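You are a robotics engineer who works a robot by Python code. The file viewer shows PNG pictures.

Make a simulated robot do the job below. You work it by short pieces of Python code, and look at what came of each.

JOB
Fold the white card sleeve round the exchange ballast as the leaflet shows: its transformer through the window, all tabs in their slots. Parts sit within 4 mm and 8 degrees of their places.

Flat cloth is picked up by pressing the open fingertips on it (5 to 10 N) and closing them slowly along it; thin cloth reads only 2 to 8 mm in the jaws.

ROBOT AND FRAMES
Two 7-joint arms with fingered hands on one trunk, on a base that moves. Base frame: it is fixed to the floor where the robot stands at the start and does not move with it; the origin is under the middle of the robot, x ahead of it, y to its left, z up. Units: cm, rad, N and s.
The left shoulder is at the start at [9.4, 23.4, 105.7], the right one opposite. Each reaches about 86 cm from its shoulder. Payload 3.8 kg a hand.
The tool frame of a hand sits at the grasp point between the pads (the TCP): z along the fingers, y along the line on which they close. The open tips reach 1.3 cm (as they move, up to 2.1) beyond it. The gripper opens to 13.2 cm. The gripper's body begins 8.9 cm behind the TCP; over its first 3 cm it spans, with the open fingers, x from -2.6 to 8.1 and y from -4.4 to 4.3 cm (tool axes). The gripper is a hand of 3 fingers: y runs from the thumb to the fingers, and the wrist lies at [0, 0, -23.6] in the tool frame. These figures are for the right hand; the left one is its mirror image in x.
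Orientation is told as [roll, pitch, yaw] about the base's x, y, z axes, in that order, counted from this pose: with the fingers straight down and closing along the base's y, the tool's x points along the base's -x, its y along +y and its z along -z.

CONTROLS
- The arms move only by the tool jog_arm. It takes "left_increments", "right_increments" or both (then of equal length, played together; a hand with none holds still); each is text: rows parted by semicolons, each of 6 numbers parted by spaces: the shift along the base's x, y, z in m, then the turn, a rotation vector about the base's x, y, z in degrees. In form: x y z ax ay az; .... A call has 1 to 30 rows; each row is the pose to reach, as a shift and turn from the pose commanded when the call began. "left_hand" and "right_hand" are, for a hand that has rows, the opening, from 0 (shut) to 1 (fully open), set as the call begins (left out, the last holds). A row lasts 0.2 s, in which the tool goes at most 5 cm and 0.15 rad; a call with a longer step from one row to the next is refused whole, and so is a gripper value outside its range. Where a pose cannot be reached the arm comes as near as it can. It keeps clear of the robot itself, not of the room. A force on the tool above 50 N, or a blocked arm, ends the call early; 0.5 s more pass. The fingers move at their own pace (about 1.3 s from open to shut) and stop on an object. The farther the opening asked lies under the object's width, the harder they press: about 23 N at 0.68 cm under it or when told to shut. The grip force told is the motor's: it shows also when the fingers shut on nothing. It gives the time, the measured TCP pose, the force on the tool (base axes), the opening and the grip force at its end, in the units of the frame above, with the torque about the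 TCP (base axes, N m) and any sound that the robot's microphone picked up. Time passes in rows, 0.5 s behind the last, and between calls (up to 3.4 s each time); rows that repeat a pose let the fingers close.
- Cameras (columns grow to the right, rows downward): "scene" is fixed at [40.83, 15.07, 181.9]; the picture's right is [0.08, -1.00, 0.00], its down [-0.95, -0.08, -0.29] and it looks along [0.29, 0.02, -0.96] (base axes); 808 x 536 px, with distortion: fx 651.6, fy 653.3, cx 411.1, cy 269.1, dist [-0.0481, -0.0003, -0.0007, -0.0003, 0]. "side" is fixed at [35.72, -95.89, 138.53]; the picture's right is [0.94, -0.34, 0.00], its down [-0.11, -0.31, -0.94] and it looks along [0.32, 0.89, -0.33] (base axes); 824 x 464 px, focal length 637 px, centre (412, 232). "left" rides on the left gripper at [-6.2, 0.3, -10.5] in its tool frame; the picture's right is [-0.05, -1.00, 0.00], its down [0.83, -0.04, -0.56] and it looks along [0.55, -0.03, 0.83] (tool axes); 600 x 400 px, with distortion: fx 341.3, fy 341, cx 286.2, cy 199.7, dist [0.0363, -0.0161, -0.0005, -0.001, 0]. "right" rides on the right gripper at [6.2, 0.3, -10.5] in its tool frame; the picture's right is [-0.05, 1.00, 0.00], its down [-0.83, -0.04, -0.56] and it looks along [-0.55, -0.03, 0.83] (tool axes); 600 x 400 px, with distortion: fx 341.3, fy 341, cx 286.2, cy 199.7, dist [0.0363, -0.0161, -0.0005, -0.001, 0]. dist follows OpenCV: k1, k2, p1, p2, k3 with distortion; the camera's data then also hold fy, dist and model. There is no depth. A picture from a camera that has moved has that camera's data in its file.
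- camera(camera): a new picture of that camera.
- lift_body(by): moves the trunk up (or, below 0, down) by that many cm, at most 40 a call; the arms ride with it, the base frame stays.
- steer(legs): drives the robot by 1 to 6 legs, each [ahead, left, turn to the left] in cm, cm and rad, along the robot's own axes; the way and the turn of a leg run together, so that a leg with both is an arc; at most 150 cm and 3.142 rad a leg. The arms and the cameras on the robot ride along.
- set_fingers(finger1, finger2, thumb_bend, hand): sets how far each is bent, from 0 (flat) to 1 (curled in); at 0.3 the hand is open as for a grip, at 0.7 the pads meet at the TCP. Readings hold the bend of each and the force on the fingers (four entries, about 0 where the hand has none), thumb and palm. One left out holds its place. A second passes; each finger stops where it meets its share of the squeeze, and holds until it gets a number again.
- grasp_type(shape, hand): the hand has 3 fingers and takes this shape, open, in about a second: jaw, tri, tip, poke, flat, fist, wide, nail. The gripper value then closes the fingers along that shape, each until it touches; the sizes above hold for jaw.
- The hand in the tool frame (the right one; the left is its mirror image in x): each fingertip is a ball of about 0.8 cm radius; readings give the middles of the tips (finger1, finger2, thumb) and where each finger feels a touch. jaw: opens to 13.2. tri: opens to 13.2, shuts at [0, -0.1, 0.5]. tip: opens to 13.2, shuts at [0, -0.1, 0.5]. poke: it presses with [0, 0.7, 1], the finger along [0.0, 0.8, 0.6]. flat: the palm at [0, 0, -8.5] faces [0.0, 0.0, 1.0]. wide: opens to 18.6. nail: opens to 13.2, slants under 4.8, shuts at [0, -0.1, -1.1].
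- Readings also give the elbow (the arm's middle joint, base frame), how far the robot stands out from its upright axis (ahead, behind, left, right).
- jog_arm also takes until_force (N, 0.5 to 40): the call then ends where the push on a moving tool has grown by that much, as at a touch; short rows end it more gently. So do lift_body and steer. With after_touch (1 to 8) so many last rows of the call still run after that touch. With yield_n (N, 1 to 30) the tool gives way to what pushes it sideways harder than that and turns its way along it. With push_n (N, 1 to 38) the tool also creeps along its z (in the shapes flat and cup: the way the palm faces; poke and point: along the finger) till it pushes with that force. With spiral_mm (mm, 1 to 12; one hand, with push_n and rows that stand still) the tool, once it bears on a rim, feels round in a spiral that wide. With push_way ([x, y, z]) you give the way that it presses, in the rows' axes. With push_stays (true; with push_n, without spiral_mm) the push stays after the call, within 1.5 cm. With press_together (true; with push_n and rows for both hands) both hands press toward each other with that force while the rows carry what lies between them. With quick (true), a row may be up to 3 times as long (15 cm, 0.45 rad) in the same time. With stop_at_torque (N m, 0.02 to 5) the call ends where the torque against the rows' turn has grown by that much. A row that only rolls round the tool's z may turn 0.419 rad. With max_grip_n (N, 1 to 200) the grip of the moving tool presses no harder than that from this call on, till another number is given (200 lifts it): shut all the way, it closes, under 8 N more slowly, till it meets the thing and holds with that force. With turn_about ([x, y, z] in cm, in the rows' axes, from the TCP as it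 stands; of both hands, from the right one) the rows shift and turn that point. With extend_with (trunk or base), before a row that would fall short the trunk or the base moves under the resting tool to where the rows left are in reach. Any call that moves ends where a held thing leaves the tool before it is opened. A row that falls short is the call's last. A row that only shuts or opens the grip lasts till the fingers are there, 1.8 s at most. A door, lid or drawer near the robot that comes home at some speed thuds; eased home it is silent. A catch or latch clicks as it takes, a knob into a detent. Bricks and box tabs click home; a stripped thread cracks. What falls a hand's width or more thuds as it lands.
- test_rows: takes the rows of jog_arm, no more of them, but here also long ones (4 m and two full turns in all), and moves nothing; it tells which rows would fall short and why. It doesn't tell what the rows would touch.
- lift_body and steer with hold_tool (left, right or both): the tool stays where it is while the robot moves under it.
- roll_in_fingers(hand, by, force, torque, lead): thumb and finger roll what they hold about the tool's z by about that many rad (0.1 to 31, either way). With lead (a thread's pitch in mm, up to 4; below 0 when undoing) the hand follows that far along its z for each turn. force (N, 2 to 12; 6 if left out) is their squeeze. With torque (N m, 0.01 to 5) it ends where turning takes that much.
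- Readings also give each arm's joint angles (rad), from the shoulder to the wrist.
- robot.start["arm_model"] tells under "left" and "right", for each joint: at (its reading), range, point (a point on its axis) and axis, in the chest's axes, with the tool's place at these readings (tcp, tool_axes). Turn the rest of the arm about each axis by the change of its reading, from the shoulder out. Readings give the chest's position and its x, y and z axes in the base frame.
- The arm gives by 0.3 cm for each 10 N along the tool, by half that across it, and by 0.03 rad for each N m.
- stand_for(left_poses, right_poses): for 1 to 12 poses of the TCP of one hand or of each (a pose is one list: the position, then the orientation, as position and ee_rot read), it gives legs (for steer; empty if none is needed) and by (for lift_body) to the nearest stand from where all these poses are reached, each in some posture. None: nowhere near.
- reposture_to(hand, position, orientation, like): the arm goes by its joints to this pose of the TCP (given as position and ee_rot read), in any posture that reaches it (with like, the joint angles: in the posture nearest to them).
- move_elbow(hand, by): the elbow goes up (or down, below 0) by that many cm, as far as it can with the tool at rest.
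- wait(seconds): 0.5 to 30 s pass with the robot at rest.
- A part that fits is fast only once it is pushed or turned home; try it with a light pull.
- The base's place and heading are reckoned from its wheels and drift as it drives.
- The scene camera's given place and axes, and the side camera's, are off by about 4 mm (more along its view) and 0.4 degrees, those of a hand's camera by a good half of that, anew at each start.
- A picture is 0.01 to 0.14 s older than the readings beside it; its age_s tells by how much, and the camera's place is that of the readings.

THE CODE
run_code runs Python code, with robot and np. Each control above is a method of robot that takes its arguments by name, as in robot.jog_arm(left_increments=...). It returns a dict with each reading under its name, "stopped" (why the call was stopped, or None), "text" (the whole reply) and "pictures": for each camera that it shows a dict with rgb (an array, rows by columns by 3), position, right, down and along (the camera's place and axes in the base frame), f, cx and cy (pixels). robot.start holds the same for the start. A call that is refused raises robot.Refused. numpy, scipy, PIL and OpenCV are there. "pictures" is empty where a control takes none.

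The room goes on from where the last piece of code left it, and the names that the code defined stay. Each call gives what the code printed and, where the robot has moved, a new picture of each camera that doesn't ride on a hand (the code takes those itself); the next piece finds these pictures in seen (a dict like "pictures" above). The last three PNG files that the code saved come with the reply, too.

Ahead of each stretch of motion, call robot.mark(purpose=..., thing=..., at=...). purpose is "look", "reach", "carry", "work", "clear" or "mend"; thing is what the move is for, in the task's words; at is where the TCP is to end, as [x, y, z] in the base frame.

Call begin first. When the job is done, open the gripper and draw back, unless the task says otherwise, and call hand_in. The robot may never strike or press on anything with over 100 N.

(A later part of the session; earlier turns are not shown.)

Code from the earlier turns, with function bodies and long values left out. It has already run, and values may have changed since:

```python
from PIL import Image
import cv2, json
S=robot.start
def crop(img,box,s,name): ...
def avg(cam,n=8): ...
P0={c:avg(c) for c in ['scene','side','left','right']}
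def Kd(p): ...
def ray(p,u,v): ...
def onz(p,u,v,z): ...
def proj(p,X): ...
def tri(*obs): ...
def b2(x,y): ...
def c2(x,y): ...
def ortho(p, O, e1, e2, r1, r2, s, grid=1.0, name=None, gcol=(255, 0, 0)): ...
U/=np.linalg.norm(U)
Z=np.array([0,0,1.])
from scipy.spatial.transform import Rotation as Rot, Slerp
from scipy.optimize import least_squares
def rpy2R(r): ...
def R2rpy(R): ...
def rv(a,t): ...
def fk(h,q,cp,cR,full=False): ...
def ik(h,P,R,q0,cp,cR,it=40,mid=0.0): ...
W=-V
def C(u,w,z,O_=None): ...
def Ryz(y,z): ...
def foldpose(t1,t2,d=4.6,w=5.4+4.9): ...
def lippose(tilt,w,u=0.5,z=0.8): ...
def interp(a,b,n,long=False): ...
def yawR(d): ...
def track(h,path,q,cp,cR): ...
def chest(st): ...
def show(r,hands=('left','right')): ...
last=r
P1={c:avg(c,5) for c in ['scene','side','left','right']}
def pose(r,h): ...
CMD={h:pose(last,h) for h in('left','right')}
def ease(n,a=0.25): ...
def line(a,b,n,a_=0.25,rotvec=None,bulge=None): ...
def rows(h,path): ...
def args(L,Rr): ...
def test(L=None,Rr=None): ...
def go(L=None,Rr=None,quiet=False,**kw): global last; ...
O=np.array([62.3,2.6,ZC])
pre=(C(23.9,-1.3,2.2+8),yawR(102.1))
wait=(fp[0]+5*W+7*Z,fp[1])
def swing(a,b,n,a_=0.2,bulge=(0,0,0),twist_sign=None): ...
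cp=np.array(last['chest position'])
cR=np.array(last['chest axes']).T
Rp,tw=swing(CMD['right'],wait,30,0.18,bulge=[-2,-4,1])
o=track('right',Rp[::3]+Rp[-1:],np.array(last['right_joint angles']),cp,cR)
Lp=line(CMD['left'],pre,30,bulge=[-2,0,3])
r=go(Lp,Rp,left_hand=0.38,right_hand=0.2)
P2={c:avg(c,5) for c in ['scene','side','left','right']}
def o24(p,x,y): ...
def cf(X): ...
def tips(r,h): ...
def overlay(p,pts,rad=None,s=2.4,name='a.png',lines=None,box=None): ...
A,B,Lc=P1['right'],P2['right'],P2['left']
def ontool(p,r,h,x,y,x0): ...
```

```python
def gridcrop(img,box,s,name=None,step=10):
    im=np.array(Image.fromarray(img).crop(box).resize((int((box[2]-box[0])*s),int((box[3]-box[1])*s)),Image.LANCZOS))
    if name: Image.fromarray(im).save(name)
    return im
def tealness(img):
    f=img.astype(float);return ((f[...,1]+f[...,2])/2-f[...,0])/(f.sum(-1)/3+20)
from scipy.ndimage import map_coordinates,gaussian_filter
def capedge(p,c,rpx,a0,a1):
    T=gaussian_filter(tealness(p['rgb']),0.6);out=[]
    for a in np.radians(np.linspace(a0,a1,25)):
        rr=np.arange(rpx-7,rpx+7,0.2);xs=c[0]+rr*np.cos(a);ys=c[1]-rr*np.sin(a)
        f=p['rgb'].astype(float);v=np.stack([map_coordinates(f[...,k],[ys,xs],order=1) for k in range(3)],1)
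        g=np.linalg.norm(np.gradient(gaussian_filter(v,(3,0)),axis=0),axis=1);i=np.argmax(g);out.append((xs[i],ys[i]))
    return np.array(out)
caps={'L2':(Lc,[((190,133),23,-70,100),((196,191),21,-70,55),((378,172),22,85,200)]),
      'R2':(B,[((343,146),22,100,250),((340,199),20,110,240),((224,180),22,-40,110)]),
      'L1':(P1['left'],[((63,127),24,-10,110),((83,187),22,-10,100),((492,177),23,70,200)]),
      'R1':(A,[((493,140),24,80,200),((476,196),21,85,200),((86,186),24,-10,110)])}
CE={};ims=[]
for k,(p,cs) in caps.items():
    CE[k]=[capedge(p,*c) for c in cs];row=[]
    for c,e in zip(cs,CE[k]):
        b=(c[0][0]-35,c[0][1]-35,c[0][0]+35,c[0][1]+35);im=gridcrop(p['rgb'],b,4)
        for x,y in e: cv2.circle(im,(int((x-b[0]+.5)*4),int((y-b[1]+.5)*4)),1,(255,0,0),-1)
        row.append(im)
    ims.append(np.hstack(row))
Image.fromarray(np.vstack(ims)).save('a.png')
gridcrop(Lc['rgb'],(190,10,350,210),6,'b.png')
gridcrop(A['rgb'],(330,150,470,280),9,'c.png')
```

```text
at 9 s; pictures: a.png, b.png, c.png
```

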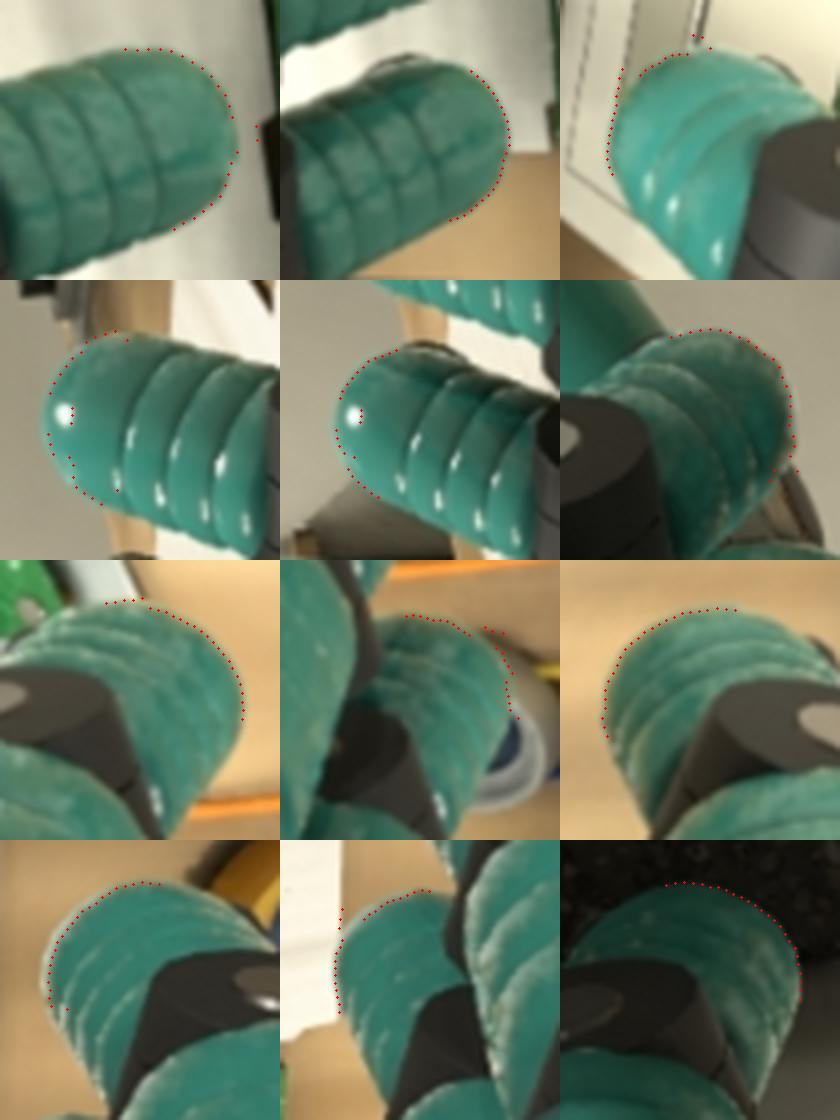

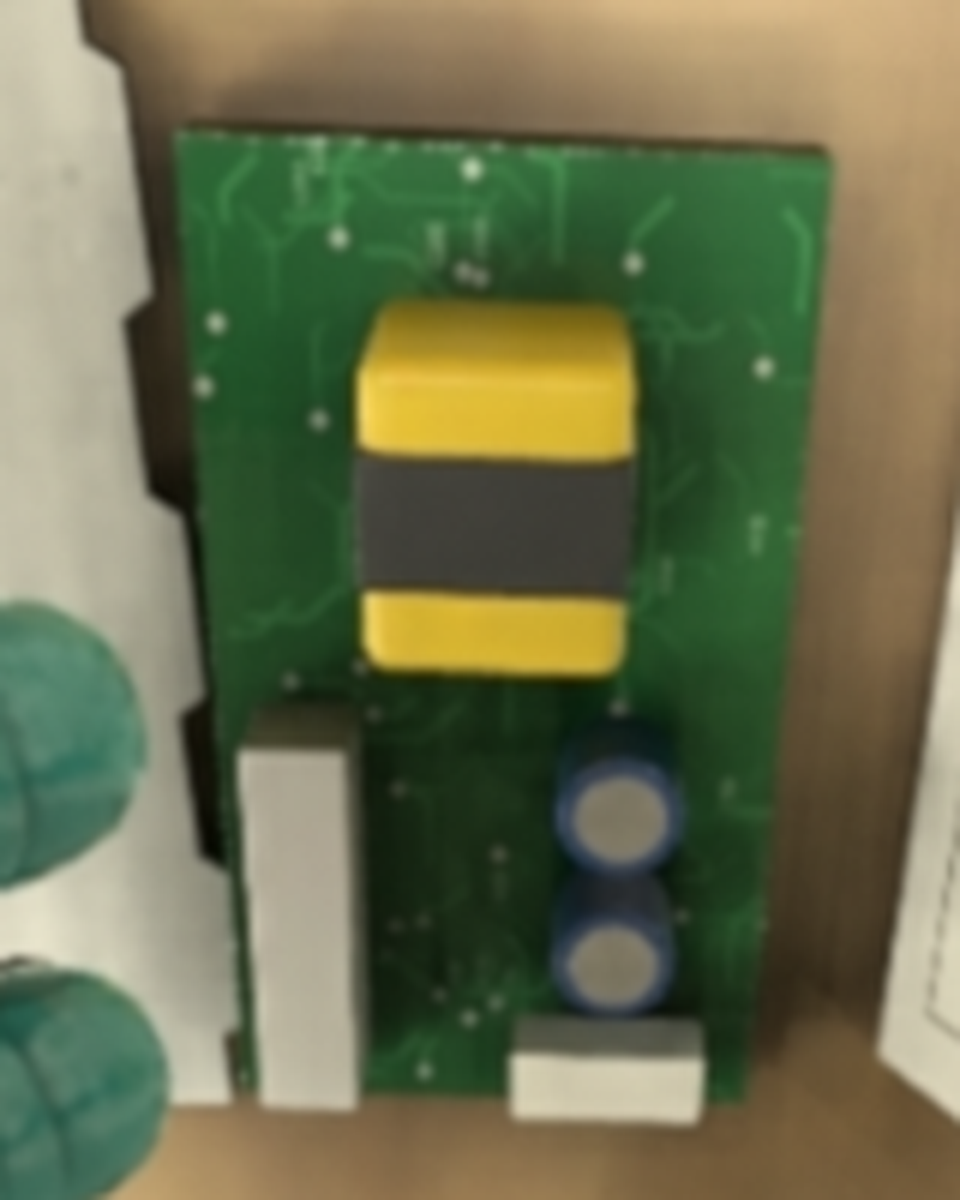

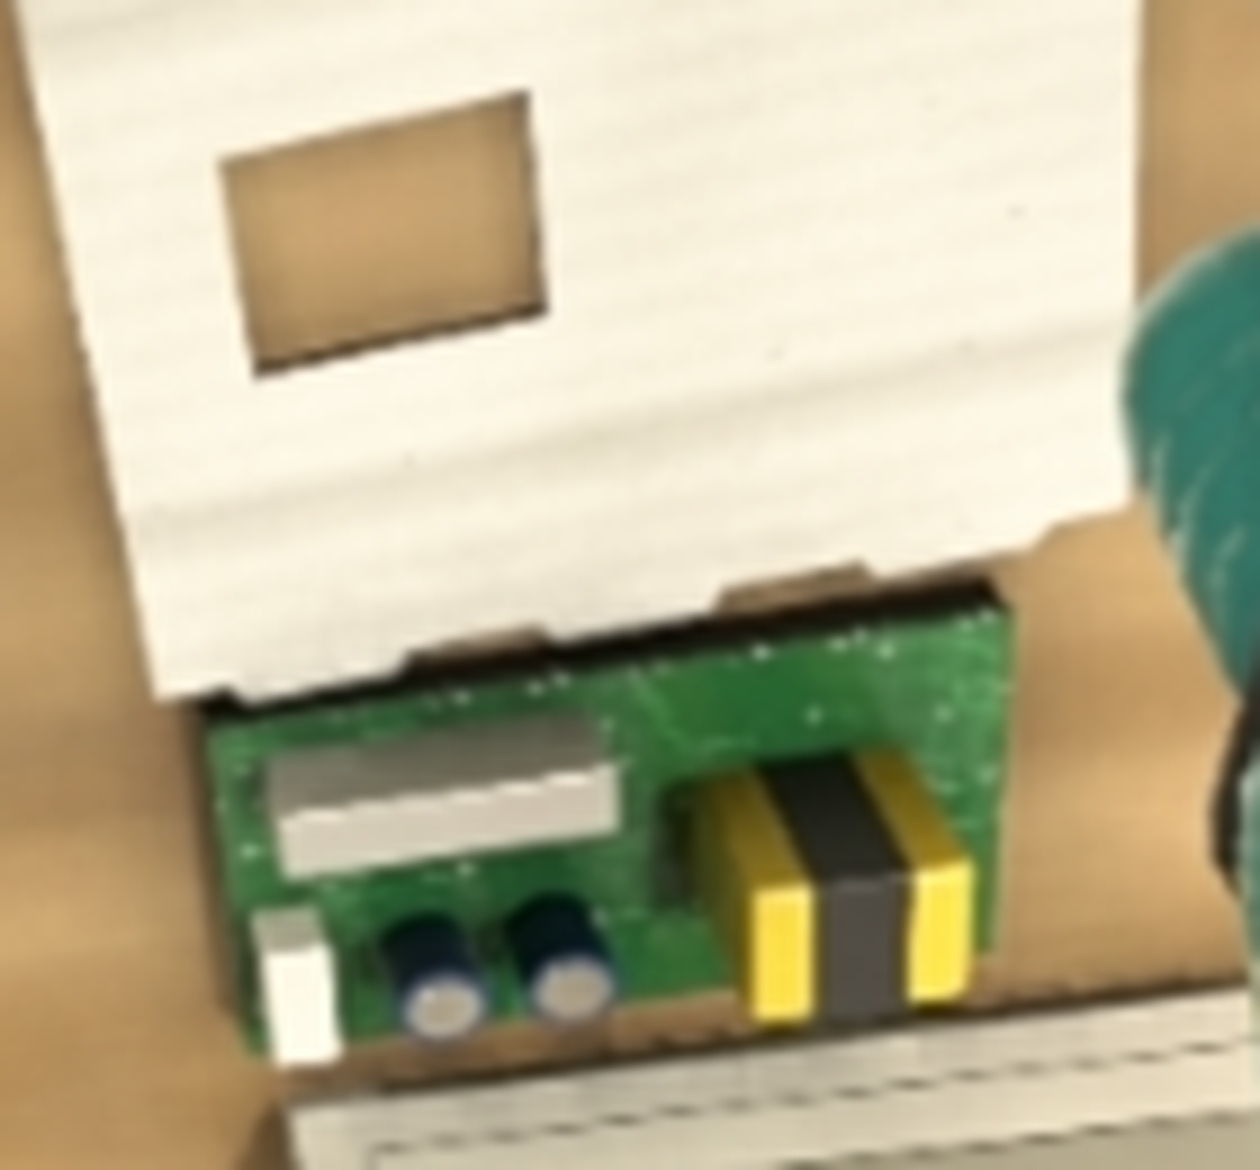

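```python
def corr(p,x):
    R=np.array([p['right'],p['down'],p['along']]).T
    u_,_,v_=np.linalg.svd(R);R=u_@v_
    q=dict(p);q['position']=p['position']+R@x[:3];R2=R@Rot.from_rotvec(x[3:6]).as_matrix();q['right'],q['down'],q['along']=R2.T;return q
def px(x,y,b,s): return (b[0]+x/s-.5,b[1]+y/s-.5)
views={'sc':('scene',P0['scene']),'sd':('side',P0['side']),'A':('right',A),'B':('right',B),'L':('left',Lc),'L1':('left',P1['left'])}
bL=lambda x,y:px(x,y,(190,10),6);bA=lambda x,y:px(x,y,(330,150),9);f24=lambda x,y:px(x,y,(0,0),2.4);f2=lambda x,y:px(x,y,(0,0),2)
bs=lambda x,y:px(x,y,(420,145),6);bs13=lambda x,y:px(x,y,(430,150),13);bd=lambda x,y:px(x,y,(330,110),5);bd16=lambda x,y:px(x,y,(420,255),16)
OBS={
'nl':{'sc':bs(288,1108),'sd':bd(78,1007)},
'nr':{'sc':bs(738,1020),'sd':bd(250,1128),'A':f24(743,90),'B':f24(881,648)},
'fr':{'sc':bs13(1063,577),'sd':bd16(770,797),'A':bA(158,702),'L':bL(234,1103)},
'fl':{'sc':bs13(137,742),'A':bA(1135,505)},
'wnr':{'sc':bs(551,567),'sd':bd16(188,912),'A':bA(219,158),'B':f24(903,287)},
'wfr':{'sc':bs(524,462),'sd':bd16(388,838),'A':bA(256,381),'B':f24(914,181)},
'wfl':{'sc':bs(400,484),'sd':bd16(205,745),'A':bA(549,315),'B':f24(889,154)},
'wnl':{'sc':bs(424,590),'sd':bd16(12,810),'A':bA(528,90),'B':f24(878,256)},
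't1a':{'A':bA(1035,548),'L':bL(124,66)},'t1b':{'A':bA(878,582),'L':bL(153,295)},
't2a':{'A':bA(715,610),'L':bL(183,516)},'t2b':{'A':bA(558,644),'L':bL(205,695)},
's1a':{'A':f24(1078,28),'sc':bs(311,1066)},'s1b':{'A':f24(1078,42),'sc':bs(308,1047)},
's3a':{'A':f24(772,114),'sc':bs(697,992)},'s3b':{'A':f24(776,128),'sc':bs(692,972)},
'pnl':{'A':bA(1014,607),'L':bL(174,131),'sc':bs13(246,648),'sd':bd16(300,472)},
'pfl':{'L':bL(833,156),'sc':bs13(176,228)},
'pfr':{'A':bA(250,1057),'L':bL(743,1104),'sc':bs13(945,125),'sd':bd16(1120,635)},
'pnr':{'A':bA(205,733),'sc':bs13(1025,545),'sd':bd16(775,745)},
'c1':{'A':bA(572,987),'L':bL(620,819),'sc':bs13(659,243),'sd':bd16(822,455)},
'c2':{'A':bA(442,1004),'L':bL(613,967),'sc':bs13(789,228),'sd':bd16(902,492)},
'knl':{'A':bA(907,873),'L':bL(354,455),'sc':bs13(393,412)},'knr':{'A':bA(814,886),'L':bL(361,589),'sc':bs13(483,403)},
'kfl':{'A':bA(905,1016),'L':bL(635,461),'sc':bs13(370,245)},'kfr':{'A':bA(814,1026),'L':bL(629,598),'sc':bs13(463,237)},
'h1':{'A':bA(617,762),'L':bL(238,748),'sc':bs13(662,527)},'h2':{'A':bA(620,831),'L':bL(346,752),'sc':bs13(648,443)},
'h3':{'A':bA(287,880),'L':bL(358,1109),'sc':bs13(972,402)},
'w1':{'A':bA(273,1068),'L':bL(701,1123),'sc':bs13(935,143)},'w2':{'A':bA(268,950),'L':bL(512,1119),'sc':bs13(972,297)},
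'd1':{'A':bA(815,714),'L':bL(319,419)},'d2':{'A':bA(943,713),'L':bL(338,238)},'d3':{'A':bA(886,651),'L':bL(216,323)},
}
cardn=['nl','nr','fr','fl','wnr','wfr','wfl','wnl','t1a','t1b','t2a','t2b','s1a','s1b','s3a','s3b']
names=list(OBS);cams=['left','right','scene','side']
X0=np.array([tri(*[(views[v][1],*uv) for v,uv in OBS[n].items()])[0] for n in names])
rS=S
tipsT={'L2':(np.array([[-1.2,3.28,.5],[1.2,3.28,.5],[0,-3.37,.4]]),'left'),'R2':(np.array([[1.2,2.085,.5],[-1.2,2.085,.5],[0,-2.2,.4]]),'right'),
       'L1':(np.array([[-1.2,7.38,.5],[1.2,7.38,.5],[0,-7.47,.4]]),'left'),'R1':(np.array([[1.2,7.38,.5],[-1.2,7.38,.5],[0,-7.47,.4]]),'right')}
# nominal mounts in the tool frame
def mount(p,r,h):
    P,R=pose(r,h);q=dict(p);q['position']=R.T@(p['position']-P)
    for k in('right','down','along'):q[k]=R.T@p[k]
    return q
for h in('left','right'):
    for pp,rr in((P2[h],last),(S['pictures'][h],S)):
        m=mount(pp,rr,h);print(h,m['position'],m['right'],m['along'])
MT={h:mount(P2[h],last,h) for h in('left','right')}
def rays(p,uv):
    K,d=Kd(p);n=cv2.undistortPoints(np.array(uv,float)[:,None],K,d)[:,0];r=np.c_[n,np.ones(len(n))]@np.array([p['right'],p['down'],p['along']]);return r/np.linalg.norm(r,axis=1)[:,None]
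vk=list(views)
def unpack(x): return {c:x[6*i:6*i+6] for i,c in enumerate(cams)},{v:x[24+6*i:30+6*i] for i,v in enumerate(vk)},x[60],x[61],x[62:].reshape(-1,3)
def res(x):
    cc,vv,zc_,rad,X=unpack(x);r=[]
    for c in cams: r+=list(cc[c]/(np.array([.25]*3+[.0045]*3) if c in('left','right') else np.array([.6]*3+[.008]*3)))
    for v in vk: r+=list(vv[v]/np.array([.04]*3+[.002]*3))
    for v in vk:
        idx=[i for i,n in enumerate(names) if v in OBS[n]]
        if idx: r+=list(((proj(corr(views[v][1],cc[views[v][0]]+vv[v]),X[idx])-np.array([OBS[names[i]][v] for i in idx]))/0.5).ravel())
    r+=[(X[names.index(n),2]-zc_)/0.01 for n in cardn]
    for k,(T,h) in tipsT.items():
        m=corr(MT[h],cc[h])
        for t,e in zip(T,CE[k]):
            d=rays(m,e);r+=list((np.linalg.norm(np.cross(d,t-m['position']),axis=1)-rad)/0.08)
    return np.array(r)
sol=least_squares(res,np.r_[np.zeros(60),85.4,0.78,X0.ravel()],loss='soft_l1',x_scale='jac')
CC,VV,zc_,rad,X=unpack(sol.x)
for c in cams: print(c,CC[c][:3],np.degrees(CC[c][3:]))
print(zc_,rad,np.sqrt(np.mean(sol.fun**2)))
PT=dict(zip(names,X))
d1=PT['fr']-PT['nr']+PT['fl']-PT['nl'];d2=np.cross(Z,PT['nr']-PT['nl']+PT['fr']-PT['fl']);U=d1+d2;U[2]=0;U/=np.linalg.norm(U);V=np.cross(Z,U);W=-V
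O=(PT['nl']+PT['nr'])/2;O[2]=zc_;print(O,np.degrees(np.arctan2(U[1],U[0])))
for n in names: print(n,cf(PT[n]))
```

```text
left [ -6.352   0.467 -10.275] [-0.052 -0.999 -0.002] [ 0.552 -0.03   0.833]
left [ -6.03    0.395 -10.661] [-0.053 -0.999  0.   ] [ 0.554 -0.029  0.832]
right [  6.184   0.313 -10.38 ] [-0.05   0.999 -0.001] [-0.554 -0.027  0.832]
right [  6.201   0.302 -10.53 ] [-0.049  0.999  0.   ] [-0.554 -0.027  0.832]
left [0.213 0.436 0.269] [-0.357 -0.142  0.34 ]
right [-0.025 -0.025 -0.333] [-0.175  0.193 -0.323]
scene [0.067 0.233 0.305] [-0.311 -0.141 -0.585]
side [ 0.068  0.098 -0.366] [-0.035  0.101  0.145]
85.34383393444291 0.8018028968265896 0.5982090027916622
[62.055  2.705 85.344] 16.4382162008803
nl [ 0.016 -5.797 -0.   ]
nr [-0.016  5.797 -0.002]
fr [20.044  5.811  0.   ]
fl [20.04  -5.839  0.   ]
wnr [12.659  3.99  -0.001]
wfr [15.628  3.995  0.002]
wfl [15.607  0.64  -0.001]
wnl [12.579  0.627  0.003]
t1a [20.443 -4.724 -0.001]
t1b [20.42  -2.897 -0.   ]
t2a [20.4   -0.921 -0.   ]
t2b [20.377  0.903  0.   ]
s1a [ 0.96  -4.974 -0.   ]
s1b [ 1.38  -4.976 -0.   ]
s3a [ 0.932  4.999 -0.   ]
s3b [1.409 4.961 0.   ]
pnl [20.877 -4.281  0.406]
pfl [26.486 -3.93   0.406]
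pfr [25.854  5.609  0.596]
pnr [20.387  5.359  0.409]
c1 [24.531  1.565  1.731]
c2 [24.425  3.166  1.761]
knl [22.444 -2.225  2.873]
knr [22.394 -1.133  2.875]
kfl [24.712 -2.117  2.906]
kfr [24.637 -1.004  2.923]
h1 [20.954  0.748  1.711]
h2 [21.98  0.79  1.79]
h3 [21.733  4.773  1.81 ]
w1 [25.346  5.333  1.375]
w2 [23.299  5.2    1.385]
d1 [21.872 -1.912  0.515]
d2 [22.203 -3.428  0.546]
d3 [21.052 -2.767  0.556]
at 9 s; pictures: none, as the robot has not moved
```

```python
r=robot.camera(camera='left');print(r.keys())
print(r['pictures']['left']['position'],Lc['position'],r.get('left_position'),last['left_position'],CMD['left'][0])
print(fk('left',last['left_joint angles'],np.array(last['chest position']),np.array(last['chest axes']).T)[0])
print(fk('right',last['right_joint angles'],np.array(last['chest position']),np.array(last['chest axes']).T)[0],last['right_position'],CMD['right'][0])
for h in('left','right'):
    sg=-1 if h=='left' else 1
    MT[h]['position']=np.array([6.2*sg,0.3,-10.5]);al=np.array([-0.554*sg,-0.028,0.832]);rt=np.array([-0.0505,0.9987*sg,0.]);al/=np.linalg.norm(al);rt-=al*(al@rt);rt/=np.linalg.norm(rt)
    MT[h]['along']=al;MT[h]['right']=rt;MT[h]['down']=np.cross(al,rt)
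def viaTool(p,h,*poses):
    q=dict(p);Ps=[p['position']]+[P+R@MT[h]['position'] for P,R in poses];q['position']=np.mean(Ps,0);return q
views['L']=('left',viaTool(Lc,'left',pose(last,'left'),CMD['left']));views['B']=('right',viaTool(B,'right',pose(last,'right'),CMD['right']))
views['A']=('right',viaTool(A,'right',(np.array([65.77,-4.56,104.89]),rpy2R([-0.001,0.001,0.081]))))
def res(x):
    cc,vv,zc_,rad,X=unpack(x);r=[]
    for c in cams: r+=list(cc[c]/(np.array([.25]*3+[.0045]*3) if c in('left','right') else np.array([.6]*3+[.008]*3)))
    for v in vk: r+=list(vv[v]/np.array([.07]*3+[.002]*3))
    for v in vk:
        idx=[i for i,n in enumerate(names) if v in OBS[n]]
        if idx: r+=list(((proj(corr(views[v][1],cc[views[v][0]]+vv[v]),X[idx])-np.array([OBS[names[i]][v] for i in idx]))/0.5).ravel())
    r+=[(X[names.index(n),2]-zc_)/0.01 for n in cardn]
    for k,(T,h) in tipsT.items():
        m=corr(MT[h],cc[h])
        for t,e in zip(T,CE[k]):
            d=rays(m,e);r+=list((np.linalg.norm(np.cross(d,t-m['position']),axis=1)-rad)/0.08)
    return np.array(r)
sol=least_squares(res,sol.x,loss='soft_l1',x_scale='jac')
CC,VV,zc_,rad,X=unpack(sol.x)
for c in cams: print(c,CC[c][:3],np.degrees(CC[c][3:]))
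for v in vk: print(v,VV[v][:3],np.degrees(VV[v][3:]))
print(zc_,rad,np.sqrt(np.mean(sol.fun**2)))
PT=dict(zip(names,X))
d1=PT['fr']-PT['nr']+PT['fl']-PT['nl'];d2=np.cross(Z,PT['nr']-PT['nl']+PT['fr']-PT['fl']);U=d1+d2;U[2]=0;U/=np.linalg.norm(U);V=np.cross(Z,U);W=-V
O=(PT['nl']+PT['nr'])/2;O[2]=zc_;print(O,np.degrees(np.arctan2(U[1],U[0])))
for n in names: print(n,cf(PT[n]))
VW={v:corr(views[v][1],CC[views[v][0]]+VV[v]) for v in vk}
ortho(VW['A'],O,U,W,(-2,23),(-7,9),58,name='a.png')
ortho(VW['L'],O+2.9*Z,U,W,(19,29),(-6,7),80,name='b.png')
ortho(VW['B'],O+5.81*W,U,-Z,(10,21),(-1.5,1.5),130,name='c.png')
```

```text
dict_keys(['stopped', 'text', 'taken', 'pictures'])
[ 83.21  16.63 105.11] [ 83.21  16.63 105.11] None [84.97, 10.5, 94.84] [84.954 10.325 94.8  ]
[84.864 10.564 94.743]
[81.033 -8.488 91.546] [81.09, -8.55, 91.54] [81.246 -8.431 91.6  ]
left [0.07  0.155 0.363] [-0.309 -0.076  0.329]
right [ 0.005 -0.053 -0.223] [-0.082  0.194 -0.328]
scene [0.047 0.192 0.584] [-0.325 -0.146 -0.584]
side [ 0.126  0.103 -0.125] [-0.042  0.068  0.143]
sc [0.001 0.002 0.006] [-0.017 -0.009 -0.023]
sd [ 0.002  0.001 -0.002] [-0.003  0.004  0.009]
A [0.017 0.006 0.003] [-0.007  0.019  0.027]
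B [ 0.014  0.022 -0.004] [-0.002  0.001  0.078]
L [ 0.006  0.007 -0.019] [-0.003  0.006 -0.014]
L1 [ 0.  0. -0.] [0. 0. 0.]
85.32147915801417 0.8016651286501658 0.5895959856298673
[62.091  2.768 85.321] 16.455491309526327
nl [ 0.015 -5.788 -0.   ]
nr [-0.015  5.788 -0.002]
fr [19.998  5.797  0.   ]
fl [19.992 -5.821  0.   ]
wnr [12.634  3.981 -0.001]
wfr [15.601  3.986  0.001]
wfl [15.585  0.636 -0.001]
wnl [12.555  0.625  0.003]
t1a [20.387 -4.704 -0.001]
t1b [20.366 -2.883  0.   ]
t2a [20.348 -0.913  0.   ]
t2b [20.326  0.905  0.   ]
s1a [ 0.965 -4.973 -0.   ]
s1b [ 1.385 -4.975  0.   ]
s3a [ 0.938  4.987 -0.   ]
s3b [1.414 4.949 0.   ]
pnl [20.82  -4.263  0.413]
pfl [26.408 -3.918  0.433]
pfr [25.788  5.599  0.587]
pnr [20.339  5.348  0.408]
c1 [24.465  1.564  1.728]
c2 [24.36   3.161  1.757]
knl [22.38  -2.214  2.876]
knr [22.331 -1.126  2.877]
kfl [24.64  -2.106  2.907]
kfr [24.566 -0.997  2.921]
h1 [20.9    0.749  1.712]
h2 [21.921  0.791  1.79 ]
h3 [21.678  4.762  1.805]
w1 [25.279  5.323  1.367]
w2 [23.239  5.188  1.38 ]
d1 [21.813 -1.902  0.518]
d2 [22.141 -3.412  0.55 ]
d3 [20.996 -2.754  0.56 ]
at 9 s; pictures: a.png, b.png, c.png
```

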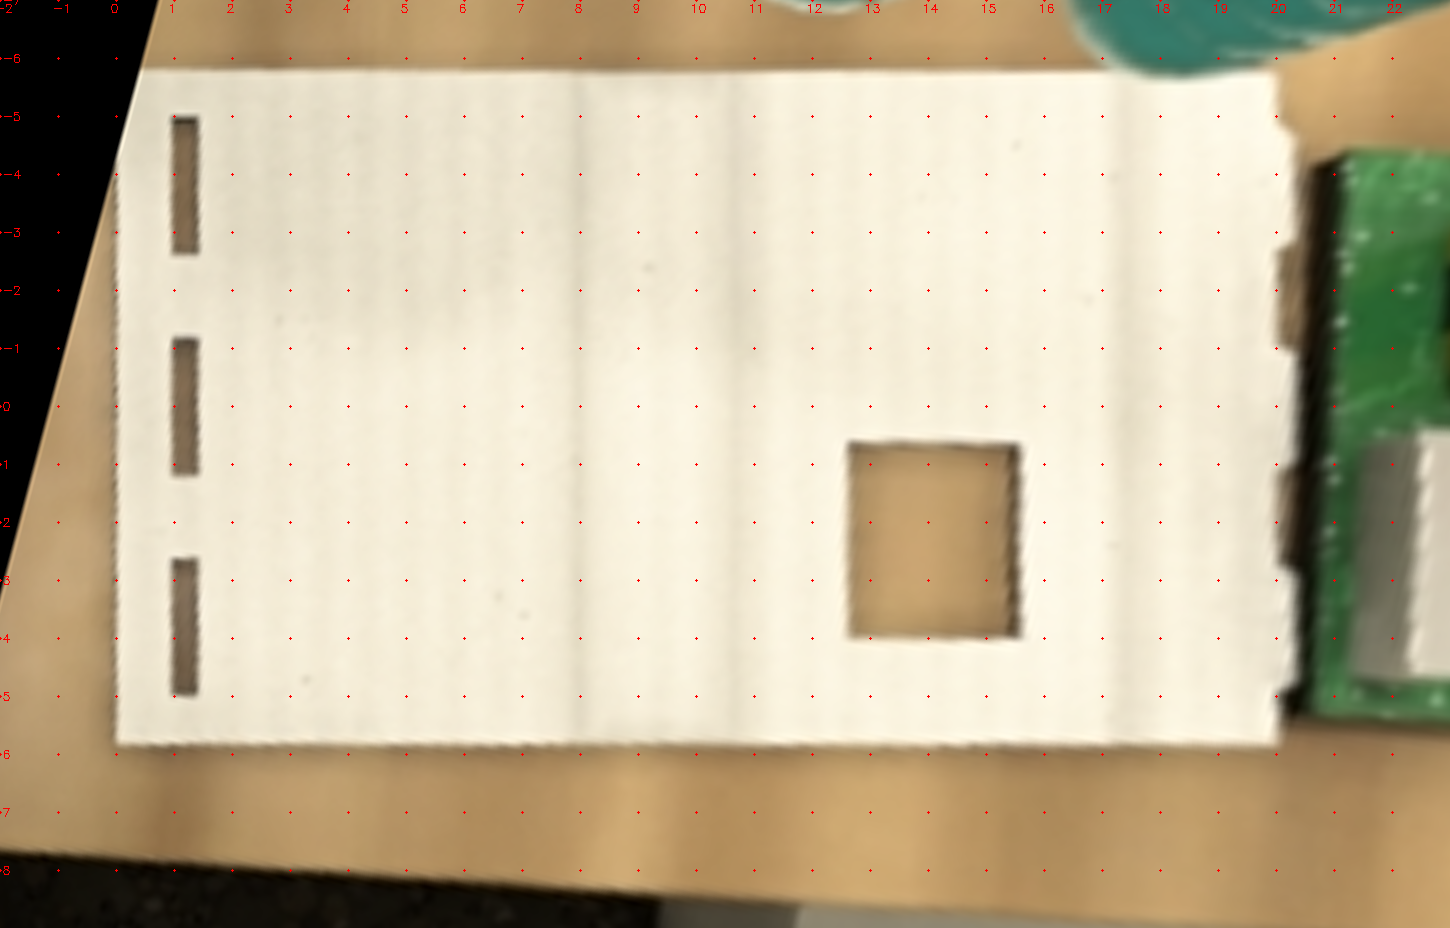

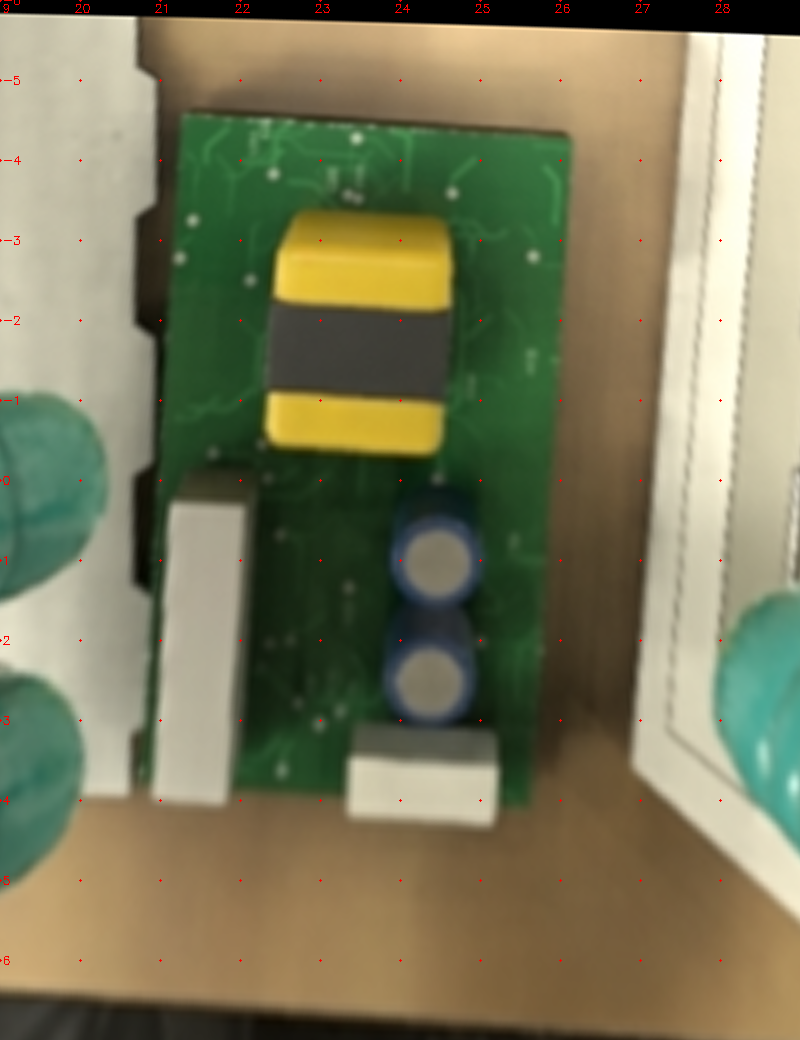

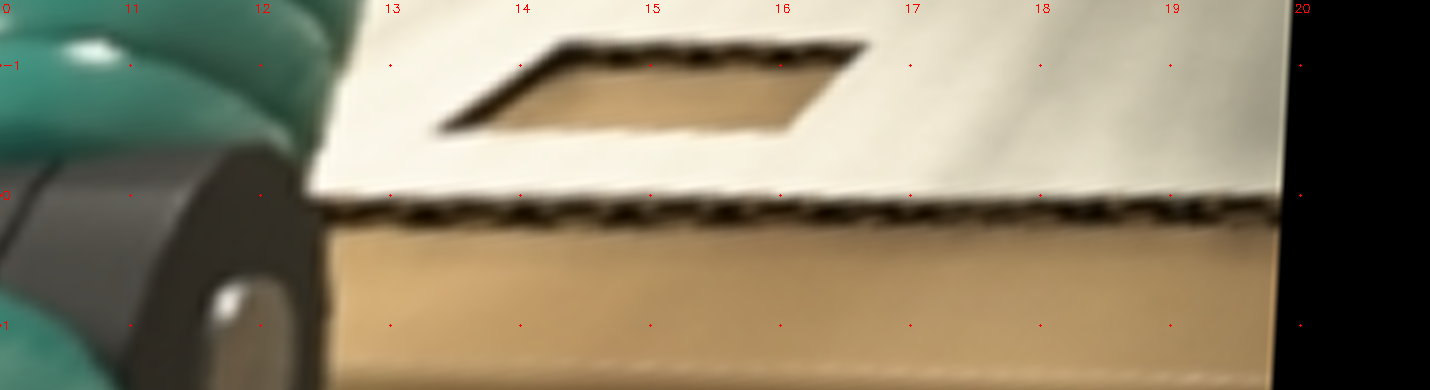

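```python
def shot(c,n=5):
    p=avg(c,n)
    if c in('left','right'): p=viaTool(p,c,pose(last,c),CMD[c])
    return corr(p,CC[c])
im=ortho(VW['A'],O,U,W,(6,20),(-4,0),20,grid=0).astype(float).mean((0,2));im2=ortho(VW['sc'],O,U,W,(6,20),(-5,0),20,grid=0).astype(float).mean((0,2))
for a,b in((7,9),(9.7,11.7),(16.4,18.4)):
    i=slice(int((a-6)*20),int((b-6)*20));print(a+np.argmin(im[i])/20,a+np.argmin(im2[i])/20)
HC=np.degrees(np.arctan2(U[1],U[0]))
gp=(C(23.48,-1.61,2.5),yawR(HC-3.25+90))
robot.mark(purpose="reach",thing="exchange ballast",at=gp[0].round(1).tolist())
r=go(line(CMD['left'],gp,9,0.35),left_hand=0.28)
P3=shot('left');crop(P3['rgb'],(100,50,500,330),3.5,'a.png')
```

```text
7.95 7.95
10.75 10.7
17.5 17.45
left err [ 0.027  0.096 -0.021] [ 0.112  0.026 -0.073]
t 11.7 stopped None
left pos [84.18, 11.06, 87.8] rot [0.0, -0.002, 1.8] F [0.3, 1.8, 0.5] M [-0.02, -0.01, 0.01] gap 3.62 grip 0.1
   tips [[-1.16, 2.7, 0.54], [1.22, 2.61, 0.42], [0.04, -2.74, 0.38]] ff [0.0, 0.1, 0.1, 0.0, 0.0, 0.1] q [2.262, 0.513, -1.543, 0.983, -1.286, 1.527, 1.084]
  > left joints allow a turn about the tool's z of: [4.014, -1.92]
at 12 s; pictures: scene, side, a.png
```

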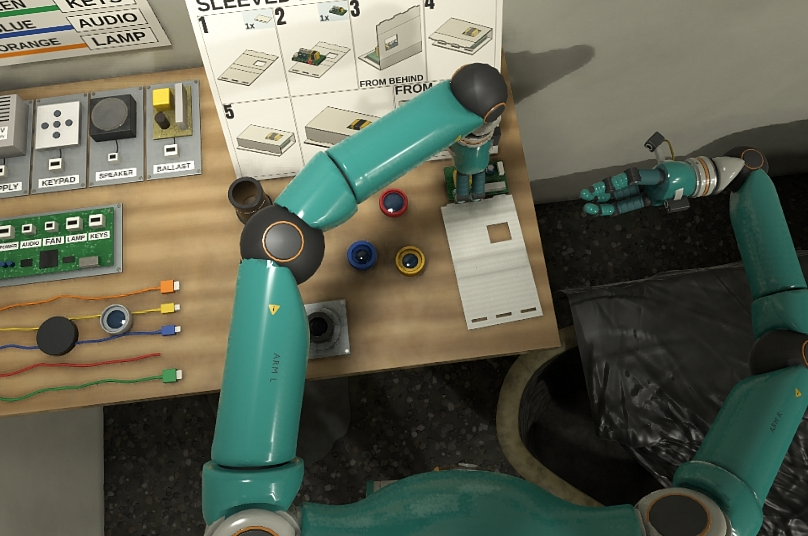

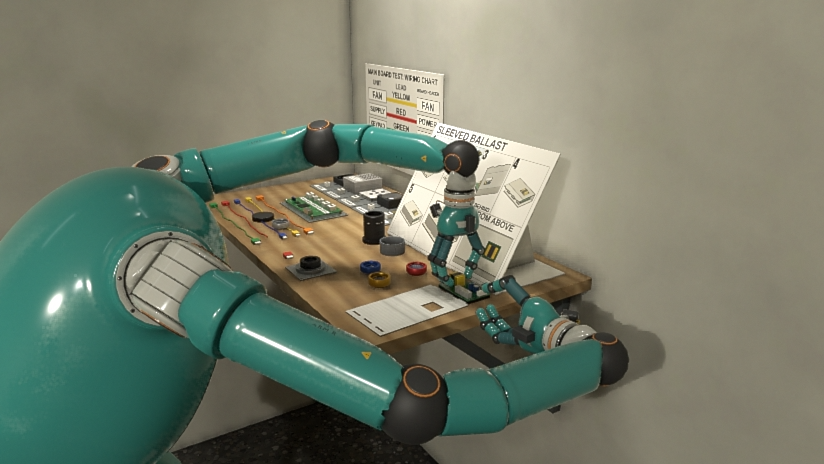

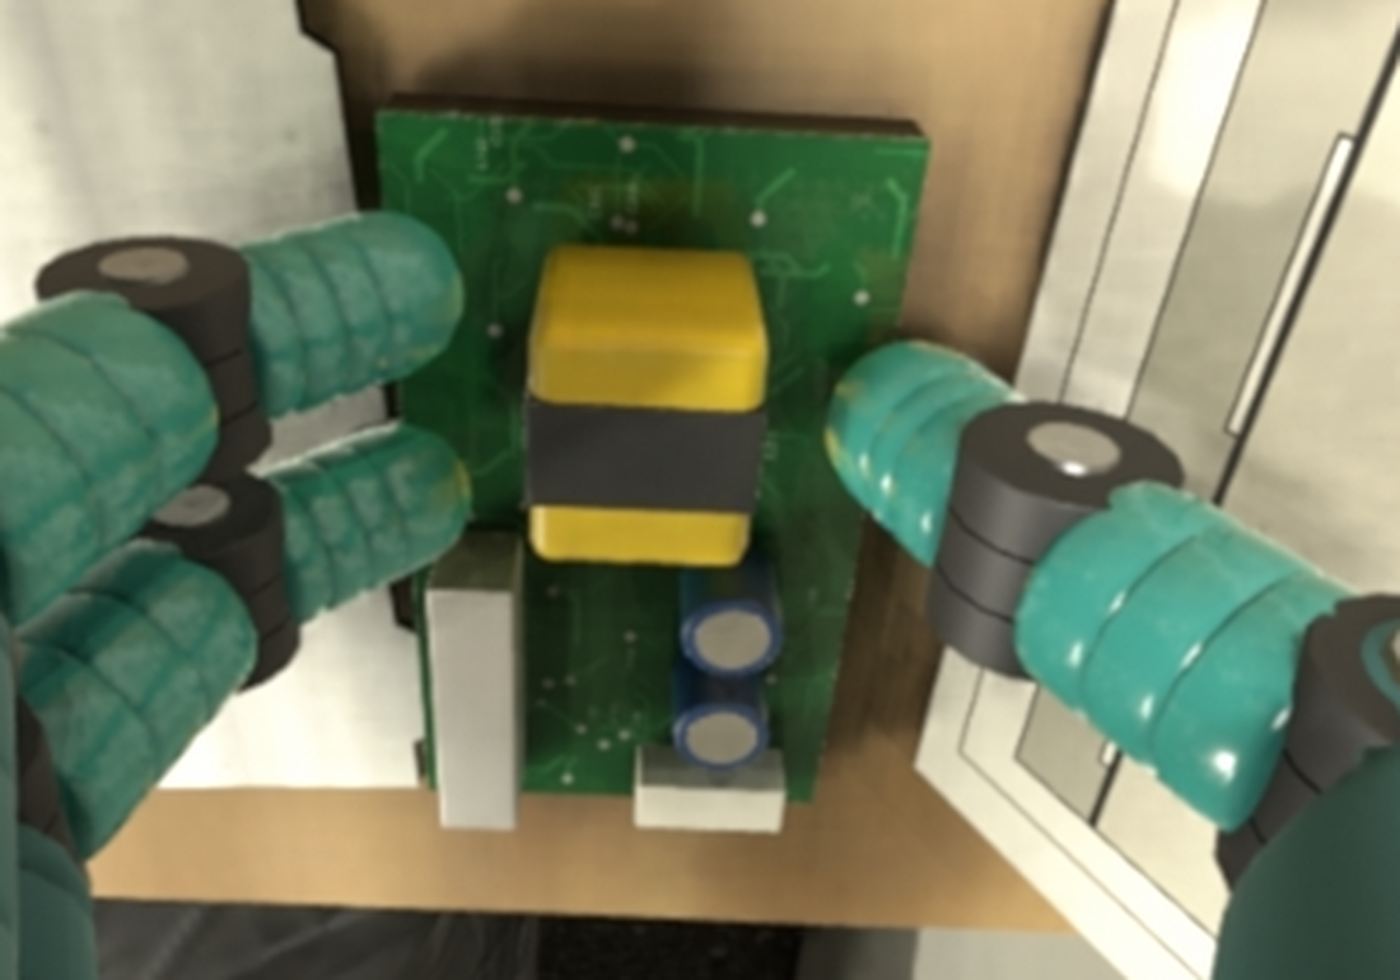

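```python
k=[onz(P3,*px(x,y,(100,50),3.5),O[2]+2.9) for x,y in[(527,403),(768,410),(527,505),(757,514)]]
print([cf(x) for x in k],cf(np.mean(k,0)))
r=go([CMD['left']]*3,left_hand=0.0,max_grip_n=15)
P4=shot('left');crop(P4['rgb'],(100,50,500,330),3.5,'a.png')
```

```text
[array([22.382, -2.272,  2.9  ]), array([24.626, -2.17 ,  2.9  ]), array([22.3  , -1.141,  2.9  ]), array([24.565, -1.005,  2.9  ])] [23.468 -1.647  2.9  ]
left err [ 0.047  0.116 -0.061] [ 0.03   0.125 -0.073]
t 13.2 stopped None
left pos [84.2, 11.08, 87.76] rot [0.002, -0.001, 1.8] F [0.1, 0.4, -0.4] M [0.0, 0.0, -0.03] gap 1.83 grip 14.7
   tips [[-1.25, 1.84, 0.47], [1.22, 1.8, 0.56], [-0.04, -1.62, 0.42]] ff [6.6, 6.6, 0.0, 0.0, 13.2, 0.0] q [2.26, 0.513, -1.543, 0.983, -1.286, 1.527, 1.084]
  > left_mean force: [-0.05, -0.08, -0.12]
  > left_touch: [[-1.18, 1.21, 0.55], [1.24, 1.21, 0.45], [0.01, -1.01, 0.38]]
  > right_mean force: [0.05, -0.11, -0.07]
  > left joints allow a turn about the tool's z of: [4.014, -1.92]
at 13 s; pictures: scene, side, a.png
```

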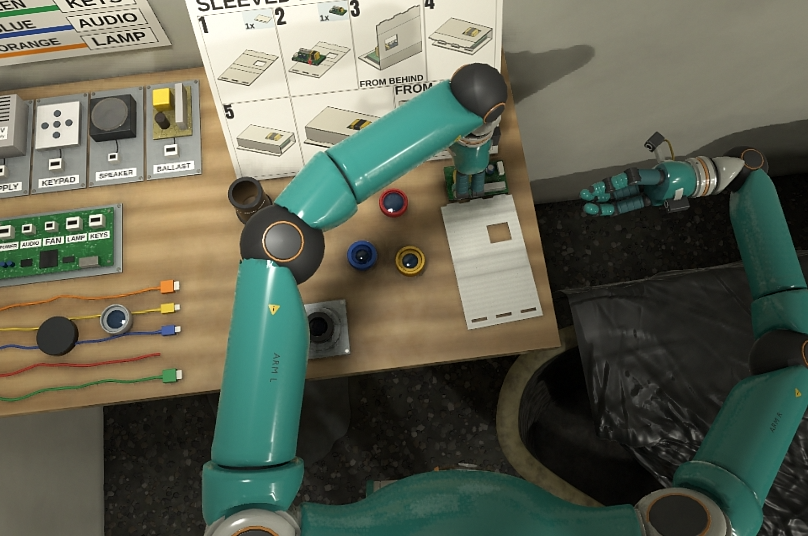

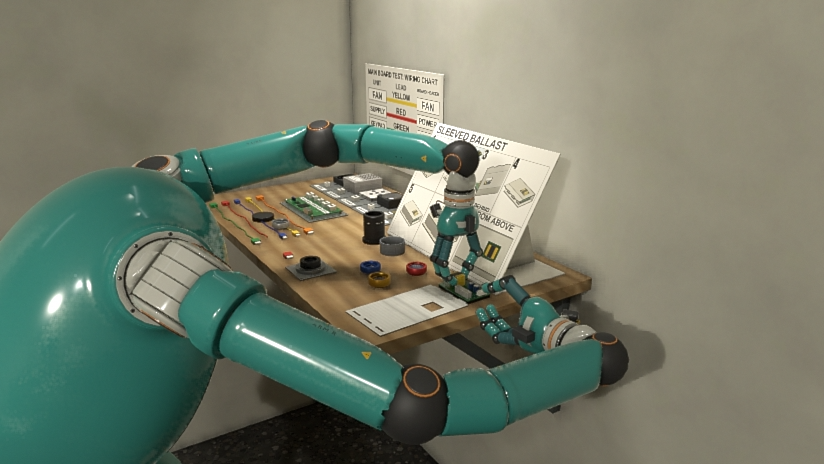

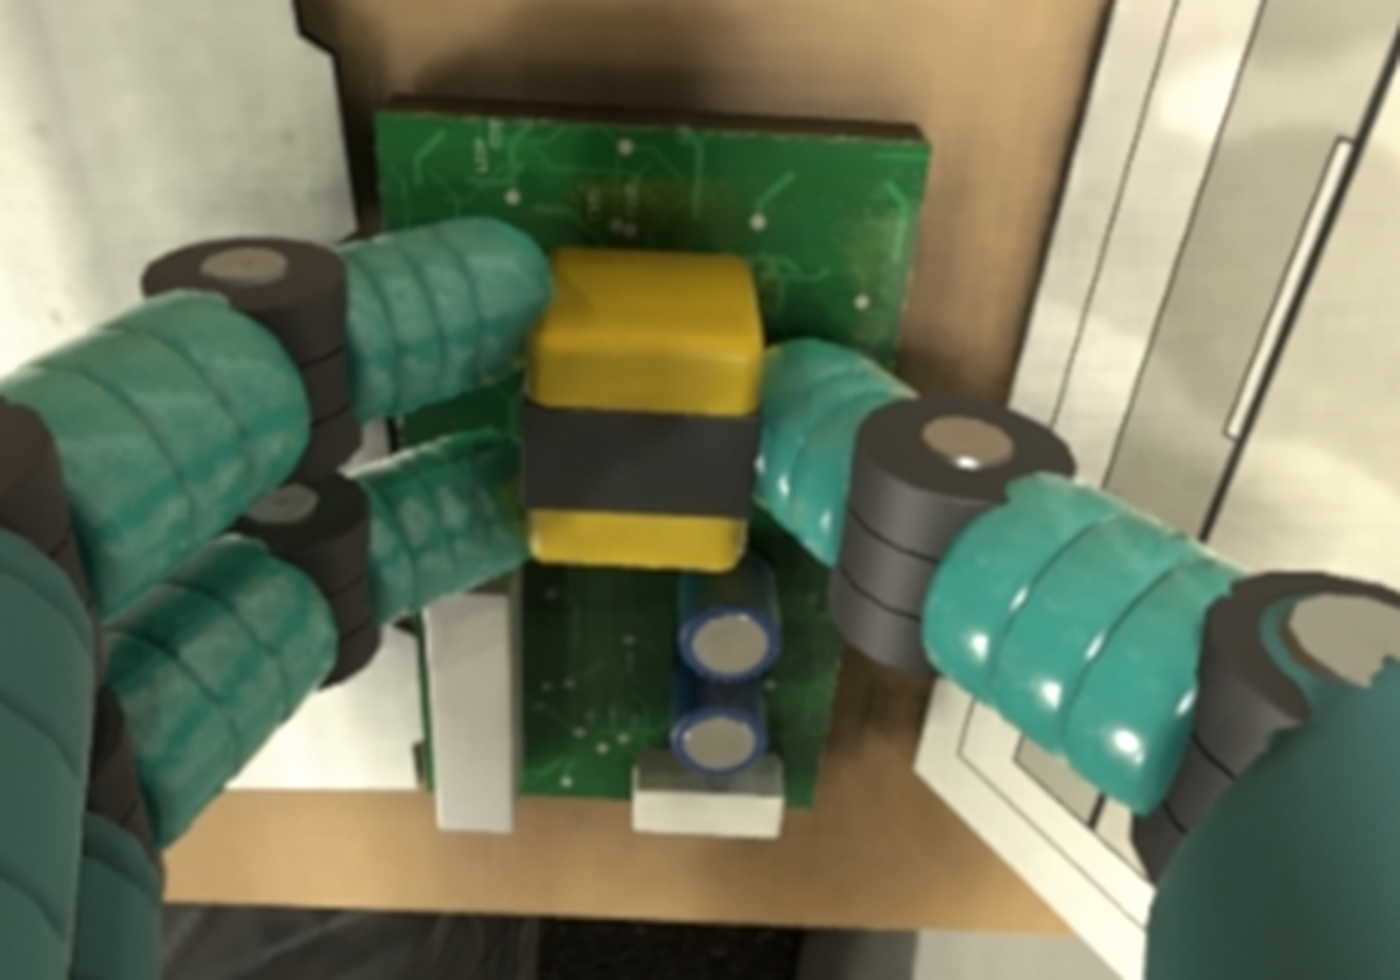

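```python
a=CMD['left'];hov=(C(4.55,2.31,3.75),yawR(HC-90))
s=np.r_[0,0,0,ease(27,0.2)]
zs=np.interp(np.arange(1,31),[0,1,2,3,5,8,20,26,30],[2.5,2.9,3.8,4.9,6.3,7,7,4.8,3.75])
Lp=[]
for si,zi in zip(s,zs):
    P=a[0]+(hov[0]-a[0])*si;P[2]=O[2]+zi;Lp.append((P,yawR(HC-3.25+90-(180-3.25)*si)))
test(Lp)
robot.mark(purpose="carry",thing="exchange ballast",at=C(4.55,2.31,2.75).round(1).tolist())
r=go(Lp)
P5={c:shot(c) for c in['left','right','scene']}
crop(P5['left']['rgb'],(0,0,600,400),2.4,'a.png');crop(P5['right']['rgb'],(0,0,600,400),2.4,'b.png')
```

```text
every row is in reach
left fingertips at the last pose, as now bent (base frame): [[69.1, 1.3, 88.6], [68.4, 3.6, 88.6], [65.5, 1.5, 88.7]]
left err [-0.119  0.108  0.049] [-0.165 -0.048 -0.252]
t 19.5 stopped None
left pos [66.99, 1.95, 89.12] rot [0.0, -0.003, -1.288] F [0.5, 0.5, -1.7] M [-0.03, -0.04, 0.02] gap 1.83 grip 15.0
   tips [[-1.25, 1.84, 0.47], [1.22, 1.8, 0.56], [-0.04, -1.62, 0.42]] ff [6.6, 6.4, 0.0, 0.0, 13.0, 0.1] q [2.211, 0.499, -1.299, 1.611, -1.407, 1.597, -1.337]
  > left_touch: [[-1.24, 1.18, 0.5], [1.14, 1.28, 0.57], [0.11, -1.04, 0.35]]
  > left joints allow a turn about the tool's z of: [1.571, -4.887]
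at 20 s; pictures: scene, side, a.png, b.png
```

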